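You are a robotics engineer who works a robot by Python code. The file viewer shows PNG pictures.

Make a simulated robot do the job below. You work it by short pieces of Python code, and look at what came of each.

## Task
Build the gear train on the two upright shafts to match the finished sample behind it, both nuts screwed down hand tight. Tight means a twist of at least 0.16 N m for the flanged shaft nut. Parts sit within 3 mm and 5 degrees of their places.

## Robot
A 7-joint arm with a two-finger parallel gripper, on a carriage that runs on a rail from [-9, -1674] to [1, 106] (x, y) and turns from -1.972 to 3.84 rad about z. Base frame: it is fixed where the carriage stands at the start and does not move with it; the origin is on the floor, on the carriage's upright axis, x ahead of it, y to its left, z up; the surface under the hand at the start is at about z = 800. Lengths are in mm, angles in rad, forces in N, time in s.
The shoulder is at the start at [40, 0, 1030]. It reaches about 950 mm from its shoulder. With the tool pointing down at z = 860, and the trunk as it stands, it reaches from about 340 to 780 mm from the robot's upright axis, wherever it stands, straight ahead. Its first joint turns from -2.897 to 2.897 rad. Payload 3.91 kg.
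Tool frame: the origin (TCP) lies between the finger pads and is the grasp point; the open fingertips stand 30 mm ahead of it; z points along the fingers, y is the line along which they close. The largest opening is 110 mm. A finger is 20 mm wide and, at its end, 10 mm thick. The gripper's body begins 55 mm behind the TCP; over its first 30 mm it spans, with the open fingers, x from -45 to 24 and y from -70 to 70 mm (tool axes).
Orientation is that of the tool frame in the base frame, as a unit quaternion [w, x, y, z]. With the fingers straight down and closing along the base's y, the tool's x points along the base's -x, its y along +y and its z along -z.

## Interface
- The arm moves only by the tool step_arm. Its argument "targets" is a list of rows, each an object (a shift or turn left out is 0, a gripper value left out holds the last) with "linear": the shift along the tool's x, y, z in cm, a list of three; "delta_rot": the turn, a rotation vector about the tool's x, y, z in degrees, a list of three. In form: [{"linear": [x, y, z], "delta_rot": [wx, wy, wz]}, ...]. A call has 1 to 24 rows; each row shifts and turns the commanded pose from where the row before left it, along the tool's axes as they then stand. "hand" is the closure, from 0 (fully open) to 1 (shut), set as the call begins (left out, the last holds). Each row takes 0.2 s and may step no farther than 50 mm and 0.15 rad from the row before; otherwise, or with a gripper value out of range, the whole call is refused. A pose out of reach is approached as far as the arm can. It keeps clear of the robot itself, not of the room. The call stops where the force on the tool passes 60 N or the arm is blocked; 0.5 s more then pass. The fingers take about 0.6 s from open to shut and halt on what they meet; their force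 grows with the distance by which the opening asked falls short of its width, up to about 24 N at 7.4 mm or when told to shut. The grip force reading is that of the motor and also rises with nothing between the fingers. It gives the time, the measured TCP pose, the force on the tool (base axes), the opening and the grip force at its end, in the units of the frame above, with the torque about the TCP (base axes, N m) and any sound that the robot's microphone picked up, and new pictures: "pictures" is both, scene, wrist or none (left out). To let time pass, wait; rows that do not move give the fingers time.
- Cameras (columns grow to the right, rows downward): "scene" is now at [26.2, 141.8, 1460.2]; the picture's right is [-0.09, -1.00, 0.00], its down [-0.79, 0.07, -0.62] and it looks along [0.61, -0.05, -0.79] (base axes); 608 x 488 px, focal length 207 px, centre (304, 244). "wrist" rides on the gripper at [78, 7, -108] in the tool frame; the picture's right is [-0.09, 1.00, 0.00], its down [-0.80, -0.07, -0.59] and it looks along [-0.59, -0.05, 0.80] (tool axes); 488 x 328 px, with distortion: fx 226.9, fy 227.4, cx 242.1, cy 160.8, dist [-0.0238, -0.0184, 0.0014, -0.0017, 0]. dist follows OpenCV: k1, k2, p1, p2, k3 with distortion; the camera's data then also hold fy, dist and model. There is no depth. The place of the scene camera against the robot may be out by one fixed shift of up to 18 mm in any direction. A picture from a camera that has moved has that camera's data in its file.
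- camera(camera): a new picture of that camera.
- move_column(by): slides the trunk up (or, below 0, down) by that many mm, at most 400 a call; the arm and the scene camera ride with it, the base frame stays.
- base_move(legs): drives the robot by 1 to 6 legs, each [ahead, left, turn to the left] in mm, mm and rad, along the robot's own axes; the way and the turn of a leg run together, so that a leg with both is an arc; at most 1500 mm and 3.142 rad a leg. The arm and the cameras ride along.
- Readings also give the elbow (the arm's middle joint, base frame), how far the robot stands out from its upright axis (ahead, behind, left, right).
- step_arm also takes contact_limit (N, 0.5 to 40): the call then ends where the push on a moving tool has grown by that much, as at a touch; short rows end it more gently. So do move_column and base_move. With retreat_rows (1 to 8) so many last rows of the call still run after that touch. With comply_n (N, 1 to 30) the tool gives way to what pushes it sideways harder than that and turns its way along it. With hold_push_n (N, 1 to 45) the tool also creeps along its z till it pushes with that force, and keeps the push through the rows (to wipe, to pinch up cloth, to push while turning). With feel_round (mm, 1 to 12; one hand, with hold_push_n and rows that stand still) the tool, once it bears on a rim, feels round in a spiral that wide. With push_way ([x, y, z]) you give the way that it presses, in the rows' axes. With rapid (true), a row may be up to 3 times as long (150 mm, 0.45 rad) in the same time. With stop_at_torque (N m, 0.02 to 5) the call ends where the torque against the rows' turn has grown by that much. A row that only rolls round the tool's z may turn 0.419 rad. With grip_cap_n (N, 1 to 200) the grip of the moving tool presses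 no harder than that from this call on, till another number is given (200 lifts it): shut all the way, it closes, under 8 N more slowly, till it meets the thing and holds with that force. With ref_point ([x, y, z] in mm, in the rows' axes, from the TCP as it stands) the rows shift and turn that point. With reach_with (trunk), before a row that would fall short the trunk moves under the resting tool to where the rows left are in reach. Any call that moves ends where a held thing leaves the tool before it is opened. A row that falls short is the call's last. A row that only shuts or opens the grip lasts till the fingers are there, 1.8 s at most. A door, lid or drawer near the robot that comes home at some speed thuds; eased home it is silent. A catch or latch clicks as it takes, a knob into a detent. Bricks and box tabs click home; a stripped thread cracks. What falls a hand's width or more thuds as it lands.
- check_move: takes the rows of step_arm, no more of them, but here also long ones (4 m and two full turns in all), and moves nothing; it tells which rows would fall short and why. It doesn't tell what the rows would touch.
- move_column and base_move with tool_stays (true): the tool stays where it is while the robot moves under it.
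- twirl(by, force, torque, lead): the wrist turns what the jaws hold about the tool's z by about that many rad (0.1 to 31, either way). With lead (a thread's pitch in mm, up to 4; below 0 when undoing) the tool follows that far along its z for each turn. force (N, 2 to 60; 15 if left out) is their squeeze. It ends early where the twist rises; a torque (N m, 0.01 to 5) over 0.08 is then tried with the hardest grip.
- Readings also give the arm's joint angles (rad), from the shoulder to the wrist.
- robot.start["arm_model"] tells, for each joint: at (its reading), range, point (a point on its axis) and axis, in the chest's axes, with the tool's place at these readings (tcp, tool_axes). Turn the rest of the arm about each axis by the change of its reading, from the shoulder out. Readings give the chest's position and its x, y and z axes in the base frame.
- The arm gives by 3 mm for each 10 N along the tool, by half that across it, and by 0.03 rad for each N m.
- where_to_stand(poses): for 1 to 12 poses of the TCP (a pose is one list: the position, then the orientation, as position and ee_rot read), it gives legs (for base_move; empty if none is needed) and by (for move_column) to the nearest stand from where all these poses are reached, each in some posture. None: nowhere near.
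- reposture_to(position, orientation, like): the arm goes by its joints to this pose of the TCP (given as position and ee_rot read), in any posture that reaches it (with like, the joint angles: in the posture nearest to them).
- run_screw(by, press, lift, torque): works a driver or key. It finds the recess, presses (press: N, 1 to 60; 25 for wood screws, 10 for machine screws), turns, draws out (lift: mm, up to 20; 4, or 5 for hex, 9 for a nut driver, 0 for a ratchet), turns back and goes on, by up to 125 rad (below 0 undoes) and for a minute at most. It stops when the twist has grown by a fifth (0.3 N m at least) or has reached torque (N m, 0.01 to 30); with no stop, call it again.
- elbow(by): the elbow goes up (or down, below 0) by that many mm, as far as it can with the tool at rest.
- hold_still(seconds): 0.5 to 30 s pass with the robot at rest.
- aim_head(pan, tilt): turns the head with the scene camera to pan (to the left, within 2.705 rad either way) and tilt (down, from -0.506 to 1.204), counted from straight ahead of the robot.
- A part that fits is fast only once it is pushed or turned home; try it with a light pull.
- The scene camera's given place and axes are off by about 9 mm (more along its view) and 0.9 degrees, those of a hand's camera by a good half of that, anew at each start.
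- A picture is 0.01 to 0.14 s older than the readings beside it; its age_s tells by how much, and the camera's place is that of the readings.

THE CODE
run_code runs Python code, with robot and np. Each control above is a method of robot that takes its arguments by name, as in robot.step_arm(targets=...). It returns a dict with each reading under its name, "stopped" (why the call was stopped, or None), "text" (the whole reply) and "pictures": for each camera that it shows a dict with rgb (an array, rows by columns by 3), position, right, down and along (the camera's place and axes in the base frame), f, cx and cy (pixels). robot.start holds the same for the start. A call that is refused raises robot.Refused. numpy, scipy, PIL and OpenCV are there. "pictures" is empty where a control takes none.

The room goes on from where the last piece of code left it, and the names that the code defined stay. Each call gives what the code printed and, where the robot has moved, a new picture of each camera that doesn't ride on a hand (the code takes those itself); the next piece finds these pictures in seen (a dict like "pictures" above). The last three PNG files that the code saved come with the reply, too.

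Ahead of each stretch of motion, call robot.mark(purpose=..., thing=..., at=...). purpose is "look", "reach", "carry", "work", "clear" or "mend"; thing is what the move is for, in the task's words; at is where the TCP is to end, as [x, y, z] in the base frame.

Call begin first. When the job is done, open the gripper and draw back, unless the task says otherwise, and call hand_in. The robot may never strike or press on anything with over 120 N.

Request:
begin()

```text
The code runs in /workdir/runs/start0.
t: 0.0
position: [402.3, -97.0, 1199.5]
ee_rot: [0.0, 0.0, 1.0, 0.0]
wrist_force: [0.3, 1.0, -0.1]
wrist_torque: [0.03, 0.0, 0.0]
finger_gap: 110.1
grasp_force: 0.0
joint angles: [0.208, -0.068, -0.052, 1.765, -0.003, 1.445, -0.258]
elbow: [48.8, -2.8, 1413.6]
trunk travel left (down, up): [-475.0, 115.0]
robot x, y, heading: [-2.7, 0.6, 0.0]
stands out: [449.0, 209.0, 316.0, 1885.0]
chest position: [2.0, 0.5, 1030.1]
chest axes: [[1.0, 0.0, 0.0], [0.0, 1.0, 0.0], [0.0, 0.0, 1.0]]
head pan, tilt: [-0.087, 0.908]
at 0 s; pictures: scene
```

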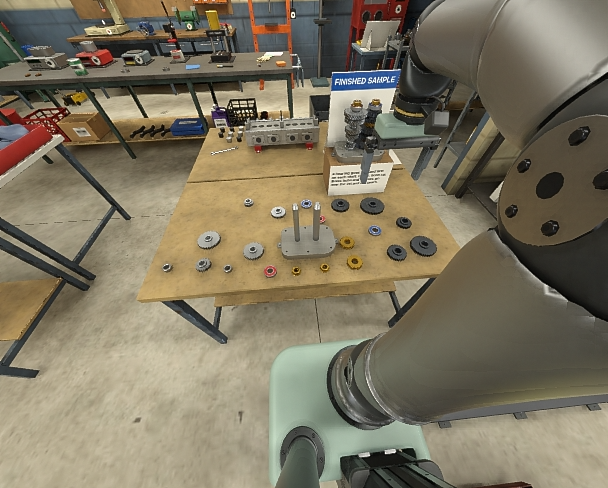

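```python
import cv2, json
from PIL import Image
print({k:v for k,v in robot.start.items() if k not in('pictures',)})
s=robot.camera(camera='scene'); w=robot.camera(camera='wrist')
print(s.keys()); 
S=s['pictures']['scene']; W=w['pictures']['wrist']
for P in (S,W): print({k:v for k,v in P.items() if k!='rgb'})
def save(img,name,crop=None,z=1,interp=cv2.INTER_CUBIC):
    if isinstance(img,dict): img=img['rgb']
    if crop is not None:
        x0,y0,x1,y1=crop; img=img[y0:y1,x0:x1]
    if z!=1: img=cv2.resize(img,None,fx=z,fy=z,interpolation=interp)
    Image.fromarray(img).save(name)
save(S,'a.png',(130,170,470,310),4)
save(S,'b.png',(310,60,430,200),7)
save(W,'c.png',None,2.5)
```

```text
{'stopped': None, 'text': 't: 0.0\nposition: [402.3, -97.0, 1199.5]\nee_rot: [0.0, 0.0, 1.0, 0.0]\nwrist_force: [0.3, 1.0, -0.1]\nwrist_torque: [0.03, 0.0, 0.0]\nfinger_gap: 110.1\ngrasp_force: 0.0\njoint angles: [0.208, -0.068, -0.052, 1.765, -0.003, 1.445, -0.258]\nelbow: [48.8, -2.8, 1413.6]\ntrunk travel left (down, up): [-475.0, 115.0]\nrobot x, y, heading: [-2.7, 0.6, 0.0]\nstands out: [449.0, 209.0, 316.0, 1885.0]\nchest position: [2.0, 0.5, 1030.1]\nchest axes: [[1.0, 0.0, 0.0], [0.0, 1.0, 0.0], [0.0, 0.0, 1.0]]\nhead pan, tilt: [-0.087, 0.908]', 't': 0.0, 'position': [402.3, -97.0, 1199.5], 'ee_rot': [0.0, 0.0, 1.0, 0.0], 'wrist_force': [0.3, 1.0, -0.1], 'wrist_torque': [0.03, 0.0, 0.0], 'finger_gap': 110.1, 'grasp_force': 0.0, 'joint angles': [0.208, -0.068, -0.052, 1.765, -0.003, 1.445, -0.258], 'elbow': [48.8, -2.8, 1413.6], 'trunk travel left (down, up)': [-475.0, 115.0], 'robot x, y, heading': [-2.7, 0.6, 0.0], 'stands out': [449.0, 209.0, 316.0, 1885.0], 'chest position': [2.0, 0.5, 1030.1], 'chest axes': [[1.0, 0.0, 0.0], [0.0, 1.0, 0.0], [0.0, 0.0, 1.0]], 'head pan, tilt':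 [-0.087, 0.908], 'arm_model': {'at': [0.20717, -0.06789, -0.05184, 1.7647, -0.00367, 1.44478, -0.25866], 'range': [[-2.86234, 2.86234], [-1.46608, 2.05949], [-2.56563, 2.56563], [0.03491, 2.56563], [-2.86234, 2.86234], [-2.00713, 2.00713], [-3.00197, 3.00197]], 'point': [[40.0, 0.0, -160.0], [40.0, 0.0, 0.0], [32.4, 1.6, 113.7], [51.2, -4.4, 381.7], [166.3, -34.9, 404.7], [401.0, -97.0, 373.9], [401.0, -97.0, 303.9]], 'axis': [[0.0, 0.0, -1.0], [0.2058, 0.9786, 0.0], [-0.0664, 0.014, 0.9977], [0.2561, 0.9666, 0.0035], [0.9591, -0.2537, -0.1257], [0.2557, 0.9668, -0.0001], [0.0, -0.0001, -1.0]], 'slides': [False, False, False, False, False, False, False], 'tcp': [401.0, -97.0, 168.9], 'tool_axes': [[-1.0, 0.0, 0.0], [0.0, 1.0, -0.0001], [0.0, -0.0001, -1.0]]}}
dict_keys(['stopped', 'text', 'taken', 'pictures'])
{'position': array([  26.2,  141.8, 1460.2]), 'right': array([-0.0871, -0.9962,  0.    ]), 'down': array([-0.7852,  0.0686, -0.6154]), 'along': array([ 0.6131, -0.0536, -0.7882]), 'f': 207.0, 'cx': 304.0, 'cy': 244.0, 'age_s': 0.038}
{'position': array([ 324.1,  -90.9, 1307. ]), 'right': array([ 0.0878,  0.9961, -0.0011]), 'down': array([ 0.8009, -0.0699,  0.5947]), 'along': array([ 0.5924, -0.053 , -0.8039]), 'f': 226.9, 'cx': 242.1, 'cy': 160.8, 'fy': 227.4, 'dist': array([-0.0238, -0.0184,  0.0014, -0.0017,  0.    ]), 'model': 'radial', 'age_s': 0.024}
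at 0 s; pictures: a.png, b.png, c.png
```

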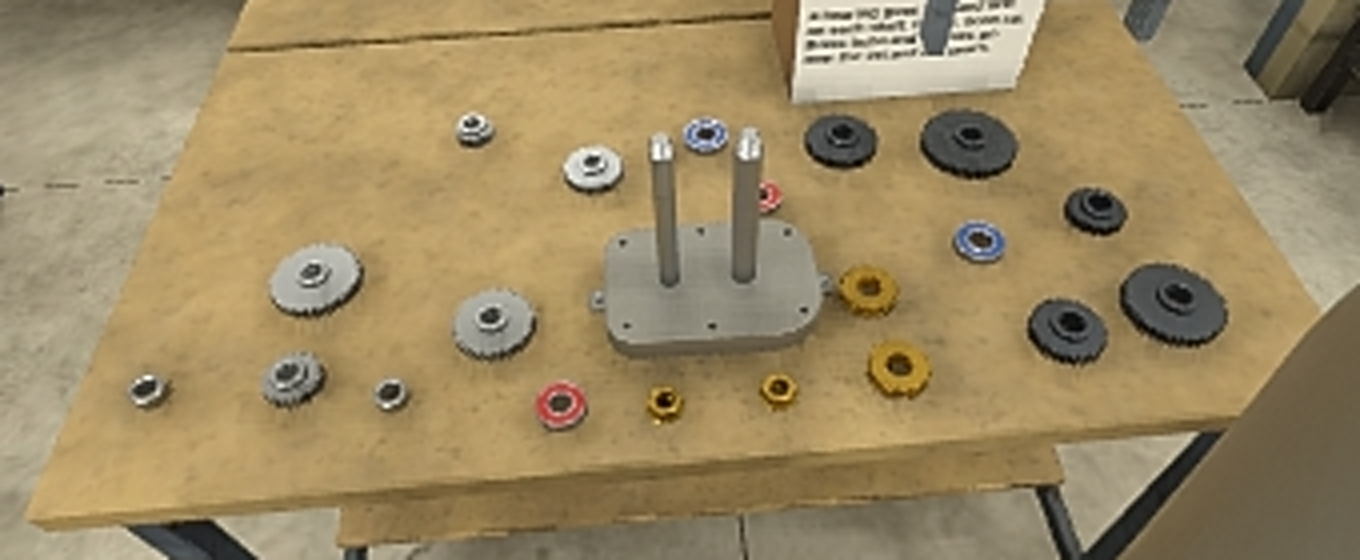

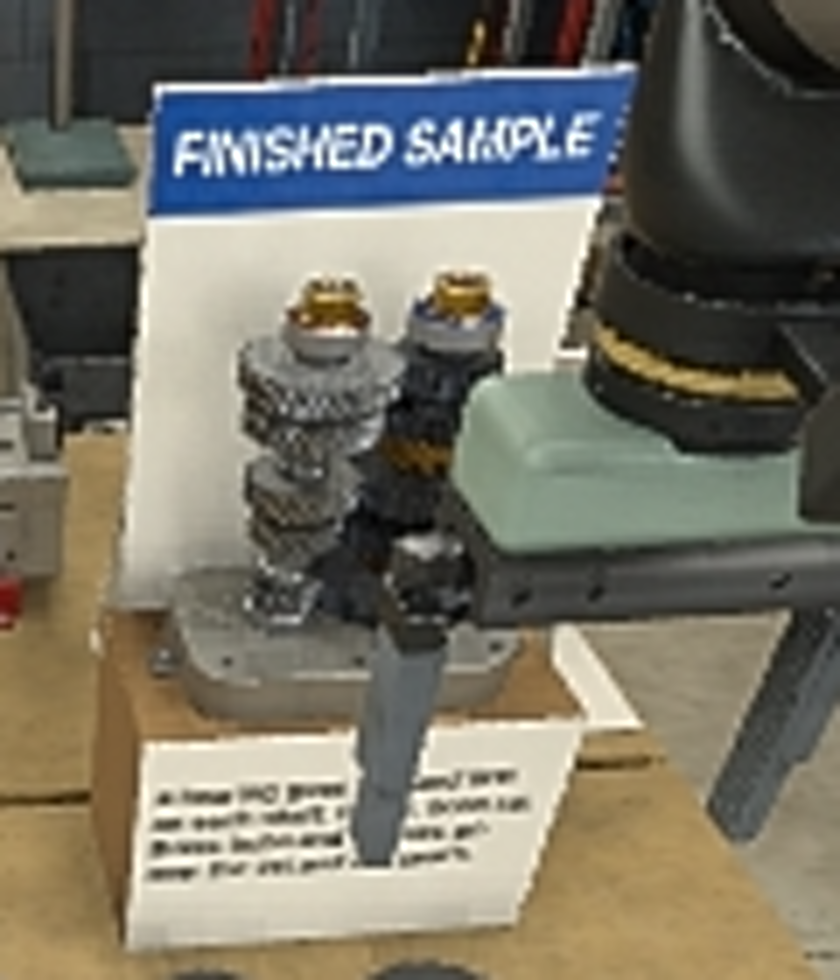

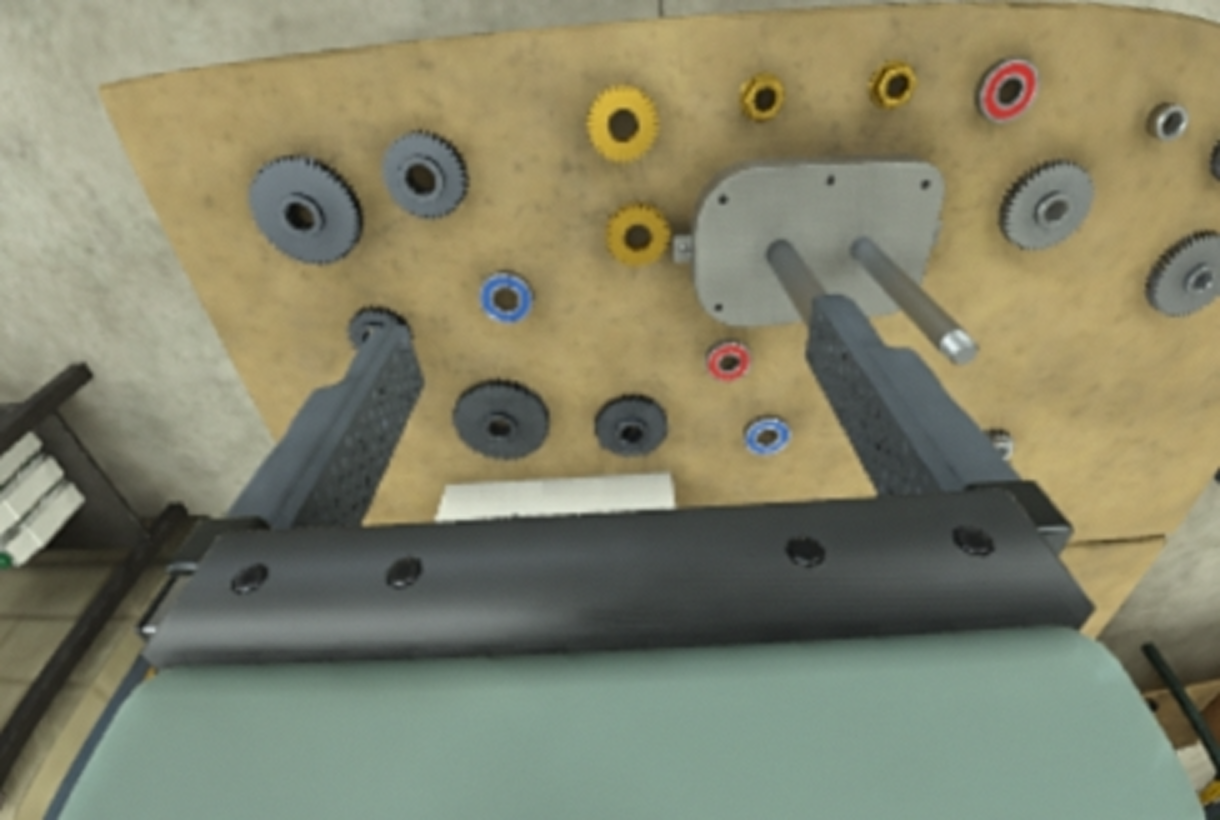

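```python
from scipy.spatial.transform import Rotation as Rot
np.set_printoptions(precision=1,suppress=True,linewidth=160)
def Kd(P):
    K=np.array([[P['f'],0,P['cx']],[0,P.get('fy',P['f']),P['cy']],[0,0,1.]])
    return K,np.array(P.get('dist',np.zeros(5)),float)
def Rc(P): return np.array([P['right'],P['down'],P['along']]).T
def ray(P,u,v):
    K,d=Kd(P)
    x=cv2.undistortPointsIter(np.array([[[u,v]]],float),K,d,None,None,(3,50,1e-9))[0,0]
    r=Rc(P)@np.array([x[0],x[1],1]); return r/np.linalg.norm(r)
def onz(P,u,v,z):
    r=ray(P,u,v); c=np.array(P['position']); return c+r*(z-c[2])/r[2]
def proj(P,X):
    X=np.atleast_2d(np.array(X,float)); K,d=Kd(P)
    Xc=(X-P['position'])@Rc(P)
    x=Xc[:,0]/Xc[:,2]; y=Xc[:,1]/Xc[:,2]; r2=x*x+y*y
    k=1+d[0]*r2+d[1]*r2**2+d[4]*r2**3
    xd=x*k+2*d[2]*x*y+d[3]*(r2+2*x*x); yd=y*k+d[2]*(r2+2*y*y)+2*d[3]*x*y
    return np.c_[K[0,0]*xd+K[0,2],K[1,1]*yd+K[1,2]]
def tri(obs):
    A=np.zeros((3,3));b=np.zeros(3)
    for P,u,v in obs:
        r=ray(P,u,v);M=np.eye(3)-np.outer(r,r);A+=M;b+=M@P['position']
    X=np.linalg.solve(A,b)
    return X,[np.round(proj(P,X)[0]-[u,v],1) for P,u,v in obs]
S0,W0=S,W
def sa(x,y): return (130+(x+.5)/4-.5,170+(y+.5)/4-.5)
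def wa(x,y): return ((x+.5)/2.5-.5,(y+.5)/2.5-.5)
pts={'redA':((561,403),(1010,90)),'nutA':((665,400),(895,84)),'nutB':((779,386),(763,96)),'goldA':((899,365),(623,124)),'goldB':((868,288),(638,236)),
'blueA':((980,240),(506,297)),'blueB':((706,133),(767,436)),'redB':((765,195),(729,361)),'blk1':((1178,295),(299,214)),'blk2':((1072,321),(421,178)),'blk3':((970,134),(498,427)),'blk4':((843,132),(631,433)),
'sil1':((491,316),(1053,210)),'spc':((391,392),(1169,121)),'shL_top':((661,142),(961,348)),'shL_bot':((669,281),(862,247)),'shR_bot':((744,277),(779,250))}
for k,(a,b) in pts.items():
    print(k,*tri([(S0,*sa(*a)),(W0,*wa(*b))]), onz(S0,*sa(*a),812),onz(W0,*wa(*b),812))
for k,a in {'hex':(474,127),'white':(593,163),'silbig':(313,270),'silsm':(290,373),'spc2':(148,388),'blk5':(1099,202),'boxL':(793,101),'boxR':(1015,88)}.items(): print(k,onz(S0,*sa(*a),812 if 'box' not in k else 800))
```

```text
redA [413.6 226.9 814.4] [array([1.1, 1.3]), array([1.9, 2.3])] [420.7 231.1 812. ] [409.6 223.2 812. ]
nutA [405.2 132.3 817.9] [array([1.5, 1.5]), array([2.7, 2.9])] [415.6 137.3 812. ] [400.6 128.6 812. ]
nutB [405.9  28.9 826. ] [array([1.9, 1.5]), array([3.3, 3.1])] [421.4  32.3 812. ] [402.2  25.4 812. ]
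goldA [414.1 -79.9 835.9] [array([1.8, 1.1]), array([3.2, 2.4])] [434.3 -82.8 812. ] [413.7 -85.4 812. ]
goldB [506.4 -73.  830.1] [array([1.8, 1.3]), array([3. , 2.6])] [527.6 -73.6 812. ] [506.9 -78.7 812. ]
blueA [ 545.3 -192.7  846.4] [array([2.1, 1. ]), array([3.5, 2.1])] [ 580.9 -204.5  812. ] [ 555.5 -207.7  812. ]
blueB [767.3  62.4 806.5] [array([1. , 1.8]), array([1.8, 2.8])] [773.9  66.4 812. ] [751.5  54.9 812. ]
redB [646.9  10.3 822.8] [array([1. , 1.4]), array([1.8, 2.3])] [666.4  11.3 812. ] [646.6   7.6 812. ]
blk1 [ 443.  -330.9  878.9] [array([1.6, 0.1]), array([2.9, 0.6])] [ 491.9 -379.1  812. ] [ 459.6 -374.2  812. ]
blk2 [ 430.8 -234.8  865.2] [array([1.8, 0.5]), array([3.3, 1.4])] [ 469.8 -262.3  812. ] [ 440.3 -258.3  812. ]
blk3 [ 693.  -227.4  849. ] [array([2.3, 1.6]), array([3.8, 2.8])] [ 745.2 -242.3  812. ] [ 711.9 -247.1  812. ]
blk4 [733.  -93.1 826.1] [array([1.4, 1.8]), array([2.3, 3. ])] [761.7 -94.4 812. ] [733.6 -99.1 812. ]
sil1 [514.6 295.4 816.3] [array([0.9, 1.4]), array([1.8, 2.4])] [525.1 300.5 812. ] [510.6 292.6 812. ]
spc [440.5 382.  811.2] [array([0.9, 1.3]), array([1.6, 2.2])] [445.8 385.7 812. ] [435.9 375.3 812. ]
shL_top [ 533.4  123.2 1003.5] [array([1.2, 2.4]), array([3.1, 4.6])] [762.8 120.1 812. ] [650.7 246.2 812. ]
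shL_bot [531.7 121.4 830.5] [array([1. , 1.4]), array([1.9, 2.4])] [553.9 124.5 812. ] [533.7 124.2 812. ]
shR_bot [527.6  47.7 833.7] [array([1.2, 1.4]), array([2.2, 2.5])] [552.5  48.5 812. ] [530.6  48.6 812. ]
hex [808.5 338.9 812. ]
white [734.1 199.2 812. ]
silbig [600.  485.2 812. ]
silsm [474.8 481.9 812. ]
spc2 [469.5 607.8 812. ]
blk5 [ 624.  -350.4  812. ]
boxL [837.8 -48.2 800. ]
boxR [ 838.7 -331.   800. ]
at 0 s; pictures: none, as the robot has not moved
```

```python
def onx(P,u,v,x):
    r=ray(P,u,v); c=np.array(P['position']); return c+r*(x-c[0])/r[0]
def sb(x,y): return (310+(x+.5)/7-.5,60+(y+.5)/7-.5)
print(onx(S0,*sb(142,742),830),onx(S0,*sb(585,718),830))
for x in (880,900,920): print(x,onx(S0,*sb(330,285),x),onx(S0,*sb(462,278),x),onx(S0,*sb(285,615),x))
state=dict(robot.start)
def Rq(q): return Rot.from_quat([q[1],q[2],q[3],q[0]])
def qR(R): q=R.as_quat(); return [q[3],q[0],q[1],q[2]]
DOWN=Rq([0,0,1,0])
def ori(yaw=0,pitch=0):
    # yaw about base z (deg); pitch: fingers swing forward (deg)
    return Rot.from_euler('z',yaw,degrees=True)*Rot.from_euler('y',-pitch,degrees=True)*DOWN
def cur(): return np.array(state['position'],float),Rq(state['ee_rot'])
def rows_from(poses,p0=None,R0=None):
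    if p0 is None: p0,R0=cur()
    rows=[]
    for p,R in poses:
        rows.append({'linear':[float(v) for v in R0.inv().apply(np.array(p)-p0)/10],'delta_rot':[float(v) for v in np.degrees((R0.inv()*R).as_rotvec())]})
        p0,R0=np.array(p,float),R
    return rows
def plan(wps,step=45,rstep=0.135,rad=40,ease=True,start=None):
    """wps: list of (pos,R). corners rounded; returns the poses of the rows"""
    p0,R0=start if start else cur()
    Ps=[p0]+[np.array(w[0],float) for w in wps]; Rs=[R0]+[w[1] for w in wps]
    rads=[0]+[(w[2] if len(w)>2 else rad) for w in wps]
    n=len(Ps)-1
    def lin(s):
        i=min(int(s),n-1);t=s-i
        return Ps[i]*(1-t)+Ps[i+1]*t, Rs[i]*Rot.from_rotvec((Rs[i].inv()*Rs[i+1]).as_rotvec()*t)
    L=[max(np.linalg.norm(Ps[i+1]-Ps[i]),1e-6) for i in range(n)]
    dense=[]; s0=0
    for i in range(1,n+1):
        if i<n:
            a=min(rads[i]/L[i-1],0.5); b=min(rads[i]/L[i],0.5)
        else: a=b=0
        for s in np.linspace(s0,i-a,40): dense.append(lin(s))
        if i<n:
            A=lin(i-a);B=lin(i+b)
            for t in np.linspace(0,1,30):
                p=(1-t)**2*A[0]+2*t*(1-t)*Ps[i]+t*t*B[0]
                dense.append((p,lin(i-a+(a+b)*t)[1]))
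            s0=i+b
    c=[0]
    for a,b in zip(dense[:-1],dense[1:]):
        c.append(c[-1]+max(np.linalg.norm(a[0]-b[0])/step,(a[1].inv()*b[1]).magnitude()/rstep)+1e-9)
    c=np.array(c);T=c[-1]
    if ease and T>1.2:
        m=int(np.ceil(T+1.1)); wts=np.ones(m); wts[0]=.55; wts[-1]=.35
    else:
        m=max(1,int(np.ceil(T))); wts=np.ones(m)
    ts=np.cumsum(wts)/wts.sum()*T
    out=[]
    for t in ts:
        j=min(max(np.searchsorted(c,t),1),len(c)-1); f=(t-c[j-1])/(c[j]-c[j-1]); f=min(max(f,0),1)
        a,b=dense[j-1],dense[j]
        out.append((a[0]*(1-f)+b[0]*f,a[1]*Rot.from_rotvec((a[1].inv()*b[1]).as_rotvec()*f)))
    out[-1]=(Ps[-1],Rs[-1])
    return out
def upd(r,show=True):
    global state
    state=r
    if show:
        p,R=cur(); e=(R*DOWN.inv()).as_euler('zyx',degrees=True)
        print('t',r['t'],'p',p,'zyx',np.round(e,2).tolist(),'F',r['wrist_force'],'T',r['wrist_torque'],'gap',r['finger_gap'],'gf',r['grasp_force'],'stop',r['stopped'])
    return r
def go(wps,hand=None,pictures=None,step=45,rstep=0.135,rad=40,ease=True,**kw):
    poses=plan(wps,step,rstep,rad,ease)
    rows=rows_from(poses)
    while rows:
        a=dict(kw)
        if hand is not None: a['hand']=hand
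        if pictures and len(rows)<=24: a['pictures']=pictures
        r=upd(robot.step_arm(targets=rows[:24],**a)); rows=rows[24:]
        if r['stopped']: print(r['text']); break
    return r
def chk(wps,**kw):
    rows=rows_from(plan(wps,**kw)); print(len(rows),'rows'); print(robot.check_move(targets=rows[:24])['text'])
chk([([780,-185,1075],ori(0,55))])
```

```text
[830.  -40.5 964.3] [ 830.  -320.6  966. ]
880 [ 880.  -124.9 1188.9] [ 880.  -194.6 1190.2] [ 880.  -132.5 1014.5]
900 [ 900.  -131.2 1182.6] [ 900.  -202.5 1183.9] [ 900.  -138.9 1004.1]
920 [ 920.  -137.4 1176.2] [ 920.  -210.4 1177.5] [ 920.  -145.3  993.6]
11 rows
every row is in reach
at 0 s; pictures: scene
```

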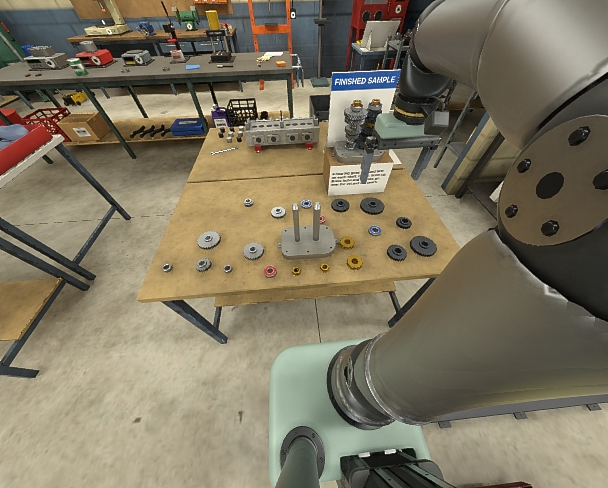

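```python
robot.mark(purpose='look',thing='finished sample and its note',at=[745,-182,1085])
r=go([([745,-182,1085],ori(0,42))],pictures='wrist')
W1=r['pictures']['wrist']; print(r['text'])
def savew(P,name,crop=None,z=2.5):
    img=P['rgb']
    if crop is not None:
        x0,y0,x1,y1=crop; img=img[y0:y1,x0:x1]
    save(np.ascontiguousarray(img[::-1,::-1]),name,None,z)
savew(W1,'a.png')
```

```text
t 2.6 p [ 743.8 -182.1 1083.5] zyx [0.14, -41.94, 0.06] F [0.5, 0.7, -0.1] T [-0.01, -0.01, 0.03] gap 110.1 gf 0.0 stop None
t: 2.6
position: [743.8, -182.1, 1083.5]
ee_rot: [0.358, -0.001, 0.934, 0.0]
wrist_force: [0.5, 0.7, -0.1]
wrist_torque: [-0.01, -0.01, 0.03]
finger_gap: 110.1
grasp_force: 0.0
joint angles: [0.342, 0.597, 0.047, 1.325, 0.36, 0.546, -0.559]
elbow: [268.0, -83.1, 1325.2]
joints allow a turn about the tool's z of: [4.014, -3.316]
trunk travel left (down, up): [-475.0, 115.0]
robot x, y, heading: [-2.7, 0.6, 0.0]
stands out: [772.0, 209.0, 316.0, 1885.0]
chest position: [2.1, 0.6, 1030.1]
chest axes: [[1.0, 0.0, -0.0001], [0.0, 1.0, 0.0], [0.0001, 0.0, 1.0]]
head pan, tilt: [-0.087, 0.908]
at 3 s; pictures: scene, a.png
```

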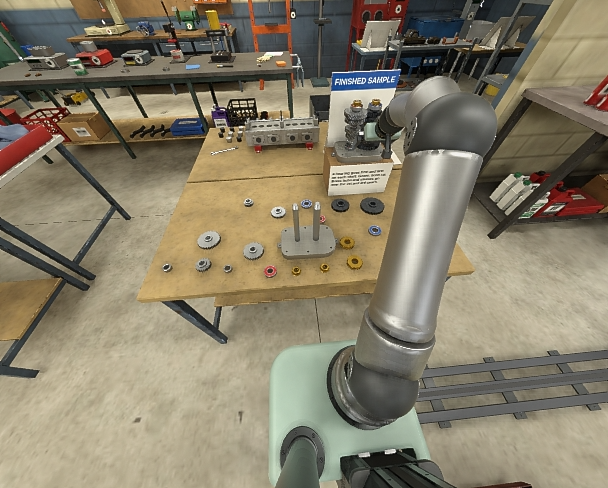

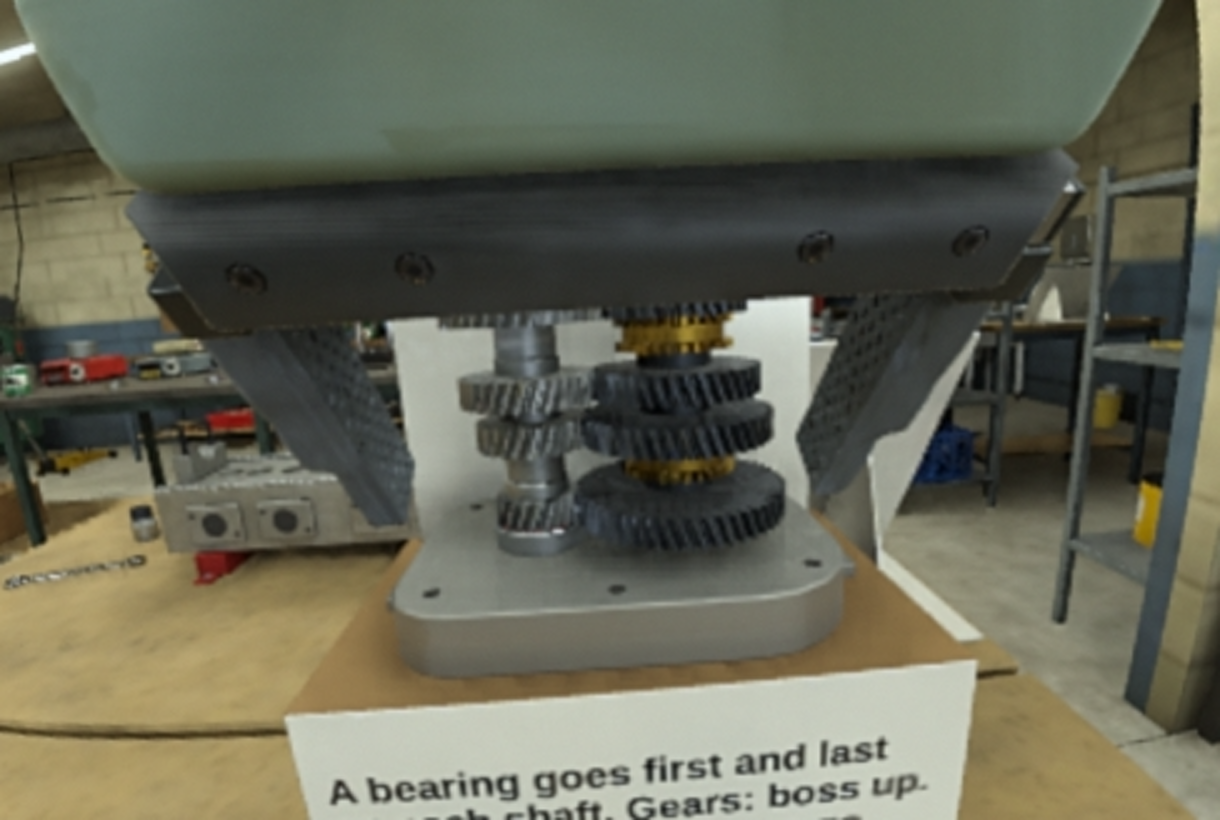

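```python
def avg(cam,n=6):
    Ps=[robot.camera(camera=cam)['pictures'][cam] for i in range(n)]
    P=dict(Ps[-1]); P['rgb']=np.clip(np.mean([p['rgb'].astype(float) for p in Ps],0)+.5,0,255).astype(np.uint8); return P
S1=avg('scene'); W1=avg('wrist',4)
save(S1,'a.png',(320,160,400,200),14,cv2.INTER_LANCZOS4)
savew(W1,'b.png',(150,85,330,215),7)
print(tri([(S0,*sb(142,742)),(W1,487-(287+.5)/2.5+.5,327-(716+.5)/2.5+.5)]),tri([(S0,*sb(585,718)),(W1,487-(976+.5)/2.5+.5,327-(660+.5)/2.5+.5)]))
```

```text
(array([828.1, -42.1, 956.6]), [array([0.3, 1.9]), array([0.3, 7.9])]) (array([ 701.3, -245.7, 1043.8]), [array([-0.4,  0.3]), array([-2. ,  2.8])])
at 3 s; pictures: a.png, b.png
```

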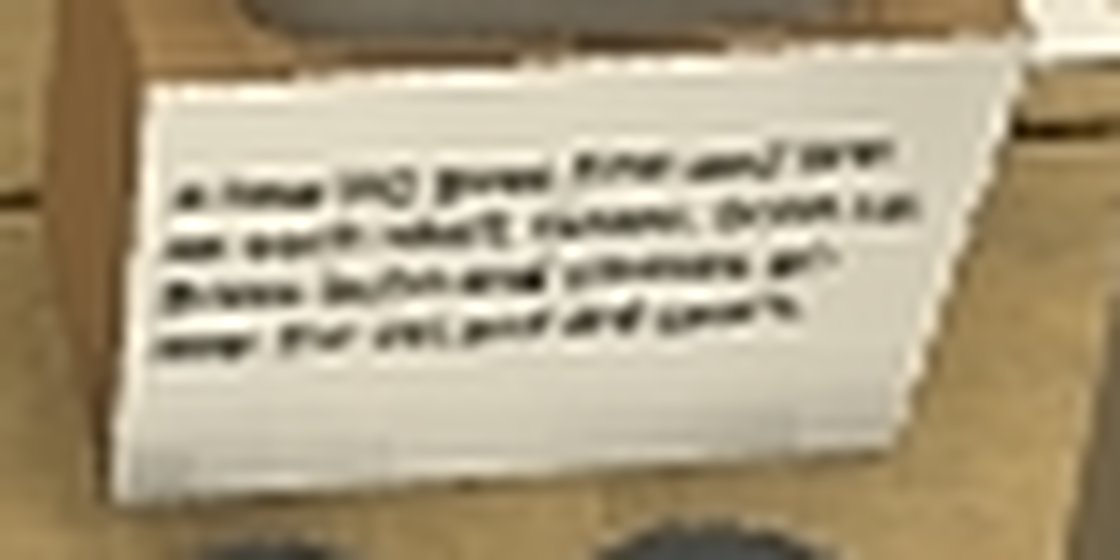

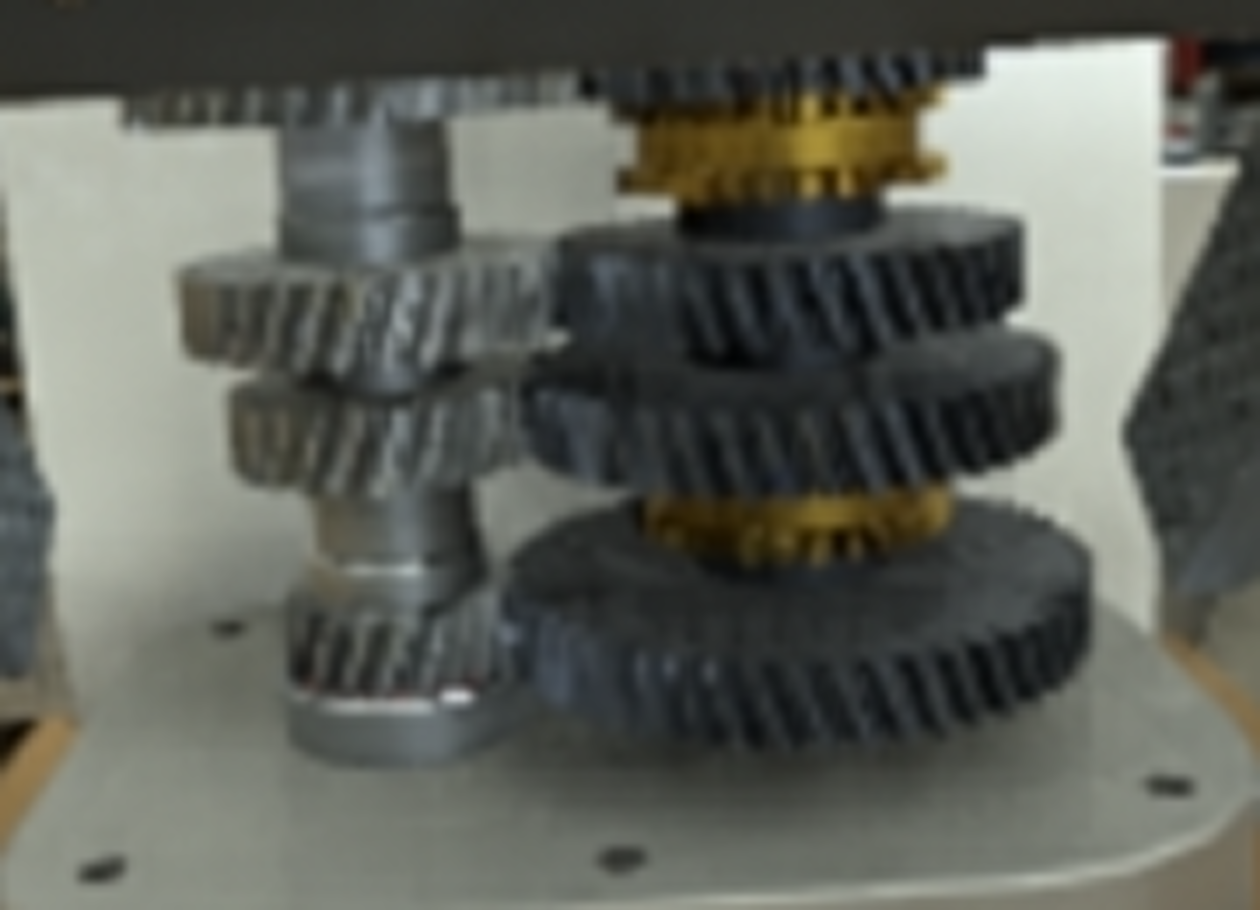

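```python
robot.mark(purpose='look',thing='upper half of the finished sample',at=[785,-178,1150])
r=go([([785,-178,1150],ori(0,63))])
W2=avg('wrist',4)
savew(W2,'a.png'); savew(W2,'b.png',(140,10,340,210),6)
print({k:v for k,v in W2.items() if k!='rgb'})
```

```text
t 3.9 p [ 786.1 -178.1 1149.3] zyx [-0.13, -62.93, -0.21] F [0.8, -0.4, 0.0] T [-0.01, 0.0, 0.0] gap 110.1 gf 0.1 stop None
{'position': array([ 653.7, -170.8, 1130.7]), 'right': array([0. , 1. , 0.1]), 'down': array([-0.2, -0.1,  1. ]), 'along': array([ 1. , -0.1,  0.2]), 'f': 226.9, 'cx': 242.1, 'cy': 160.8, 'fy': 227.4, 'dist': array([-0., -0.,  0., -0.,  0.]), 'model': 'radial', 'age_s': 0.048}
at 4 s; pictures: scene, a.png, b.png
```

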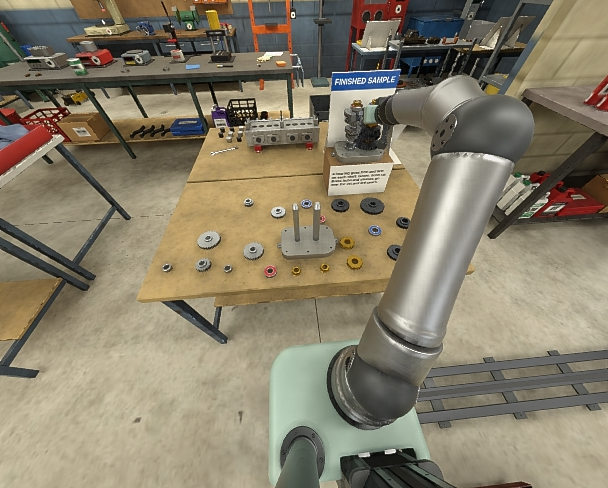

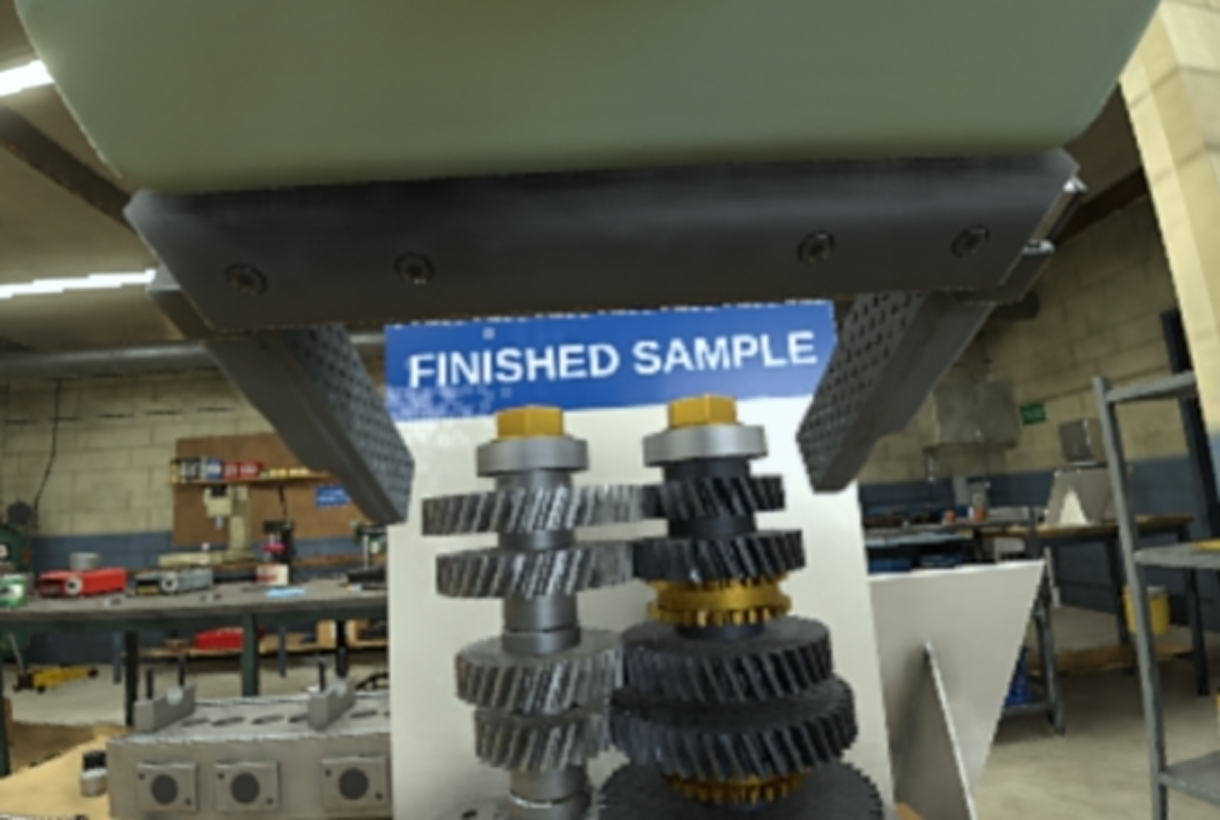

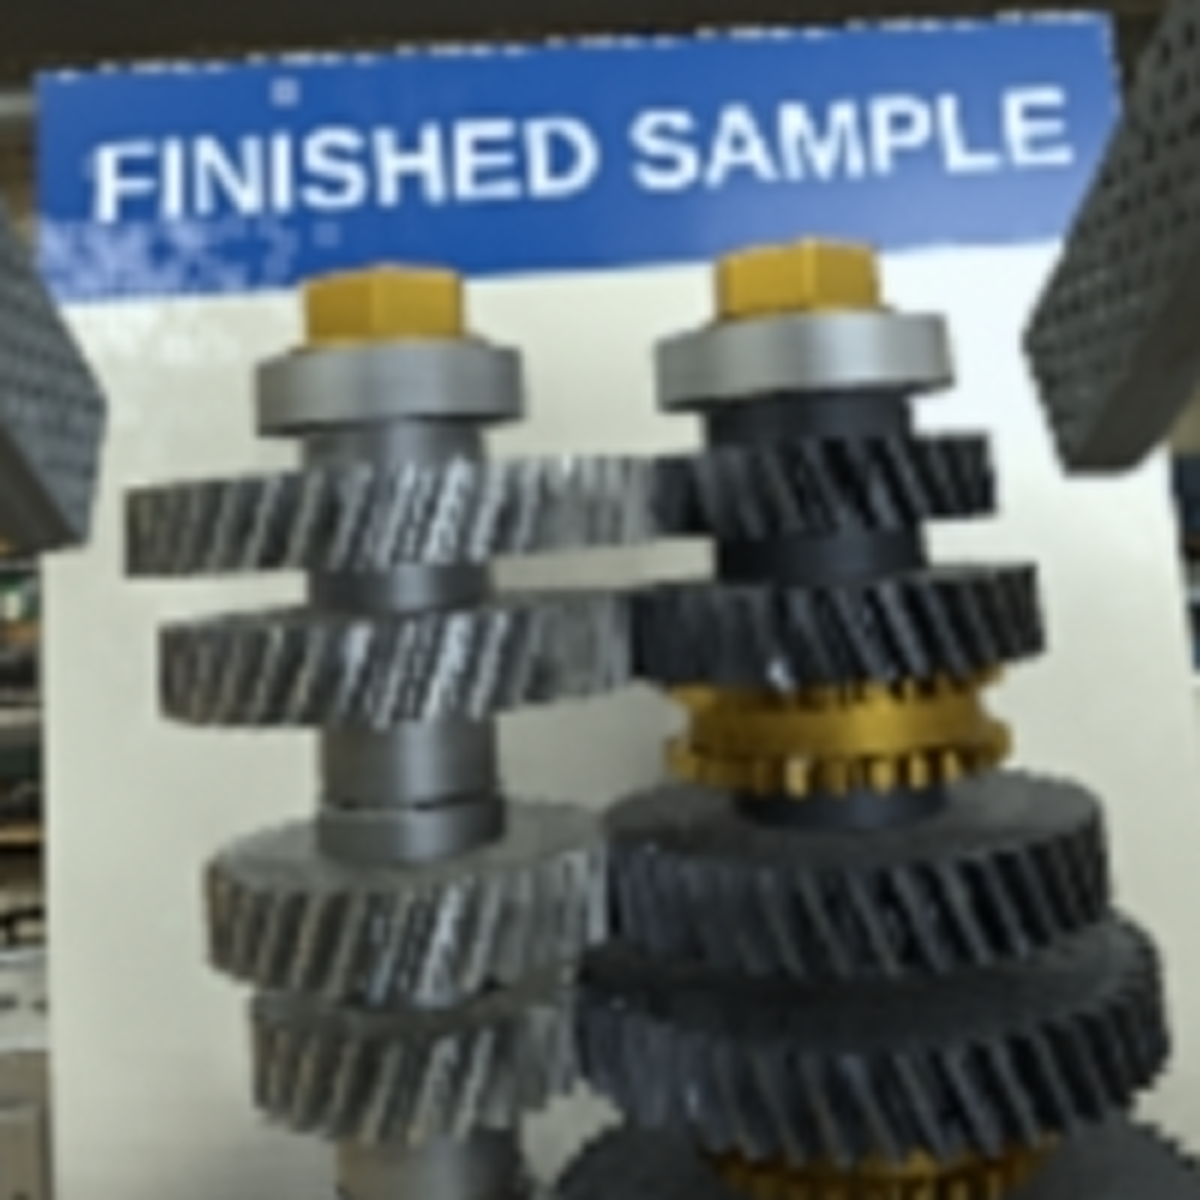

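```python
np.set_printoptions(precision=2,suppress=True,linewidth=170)
def fl(x,y,crop,z):  # pixel in a flipped enlarged crop -> raw pixel
    x0,y0,x1,y1=crop
    return (x1-1-((x+.5)/z-.5), y1-1-((y+.5)/z-.5))
c2=(140,10,340,210); c1=(150,85,330,215)
# shared points
print(tri([(W1,*fl(368,215,c1,7)),(W2,*fl(410,808,c2,6))]))
for X in (890,):
  for nm,a,b in [('Lnut',(305,305),(466,297)),('Lb',(257,395),(524,385)),('L5boss',(302,450),(486,440)),('L5',(126,530),(665,500)),('L4',(162,665),(640,640)),('Lsp',(323,760),(497,750)),('L3',(208,905),(612,880)),('L2',(254,1040),(585,1020)),
   ('Rnut',(716,285),(878,275)),('Rb',(657,372),(951,355)),('R5boss',(706,420),(912,410)),('R5',(630,500),(993,478)),('R4',(620,630),(1040,608)),('Rsl',(667,760),(1010,745)),('R3',(606,880),(1108,860)),('R2',(580,1020),(1168,1000))]:
    A=onx(W2,*fl(*a,c2,6),X);B=onx(W2,*fl(*b,c2,6),X); print(nm,(A+B)/2,round(np.linalg.norm(A-B),1))
  for nm,a,b in [('Lb0',(289,720),(505,705)),('L1',(289,630),(520,615)),('Lsp',(316,530),(476,520)),('L2',(229,420),(540,405)),('L3',(180,310),(562,285)),('R1',(503,620),(1092,590)),('R2',(522,410),(1058,375)),('R3',(550,290),(1024,258)),('Rsl',(620,180),(945,165))]:
    A=onx(W1,*fl(*a,c1,7),X);B=onx(W1,*fl(*b,c1,7),X); print(nm,(A+B)/2,round(np.linalg.norm(A-B),1))
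save(W0,'a.png',(80,20,300,200),6)
save(W0,'b.png',(270,10,488,200),6)
save(S1,'c.png',(150,190,300,285),9)
```

```text
(array([ 887.96, -149.63, 1085.32]), [array([ 0.7, -0.1]), array([-0.9,  0.1])])
Lnut [ 890.   -149.31 1169.99] 28.1
Lb [ 890.   -149.37 1154.37] 46.1
L5boss [ 890.   -149.41 1144.87] 31.6
L5 [ 890.   -149.27 1132.93] 91.9
L4 [ 890.   -148.8  1110.03] 80.3
Lsp [ 890.   -149.11 1093.36] 28.9
L3 [ 890.   -147.89 1071.46] 66.3
L2 [ 890.   -148.02 1049.97] 53.7
Rnut [ 890.   -222.08 1168.64] 29.1
Rb [ 890.   -221.91 1153.74] 52.3
R5boss [ 890.   -221.77 1144.69] 36.4
R5 [ 890.   -221.06 1131.9 ] 63.7
R4 [ 890.   -222.05 1109.71] 72.7
Rsl [ 890.   -221.07 1087.68] 58.6
R3 [ 890.   -222.45 1068.44] 84.9
R2 [ 890.   -223.14 1045.99] 98.4
Lb0 [ 890.   -147.31  993.81] 39.7
L1 [ 890.   -150.23 1011.09] 41.9
Lsp [ 890.   -150.29 1029.56] 28.6
L2 [ 890.   -150.16 1050.27] 54.8
L3 [ 890.   -149.67 1070.85] 66.4
R1 [ 890.   -222.8  1008.46] 109.6
R2 [ 890.   -222.74 1048.56] 96.9
R3 [ 890.   -222.89 1069.92] 84.3
Rsl [ 890.   -222.61 1087.72] 57.0
at 4 s; pictures: a.png, b.png, c.png
```

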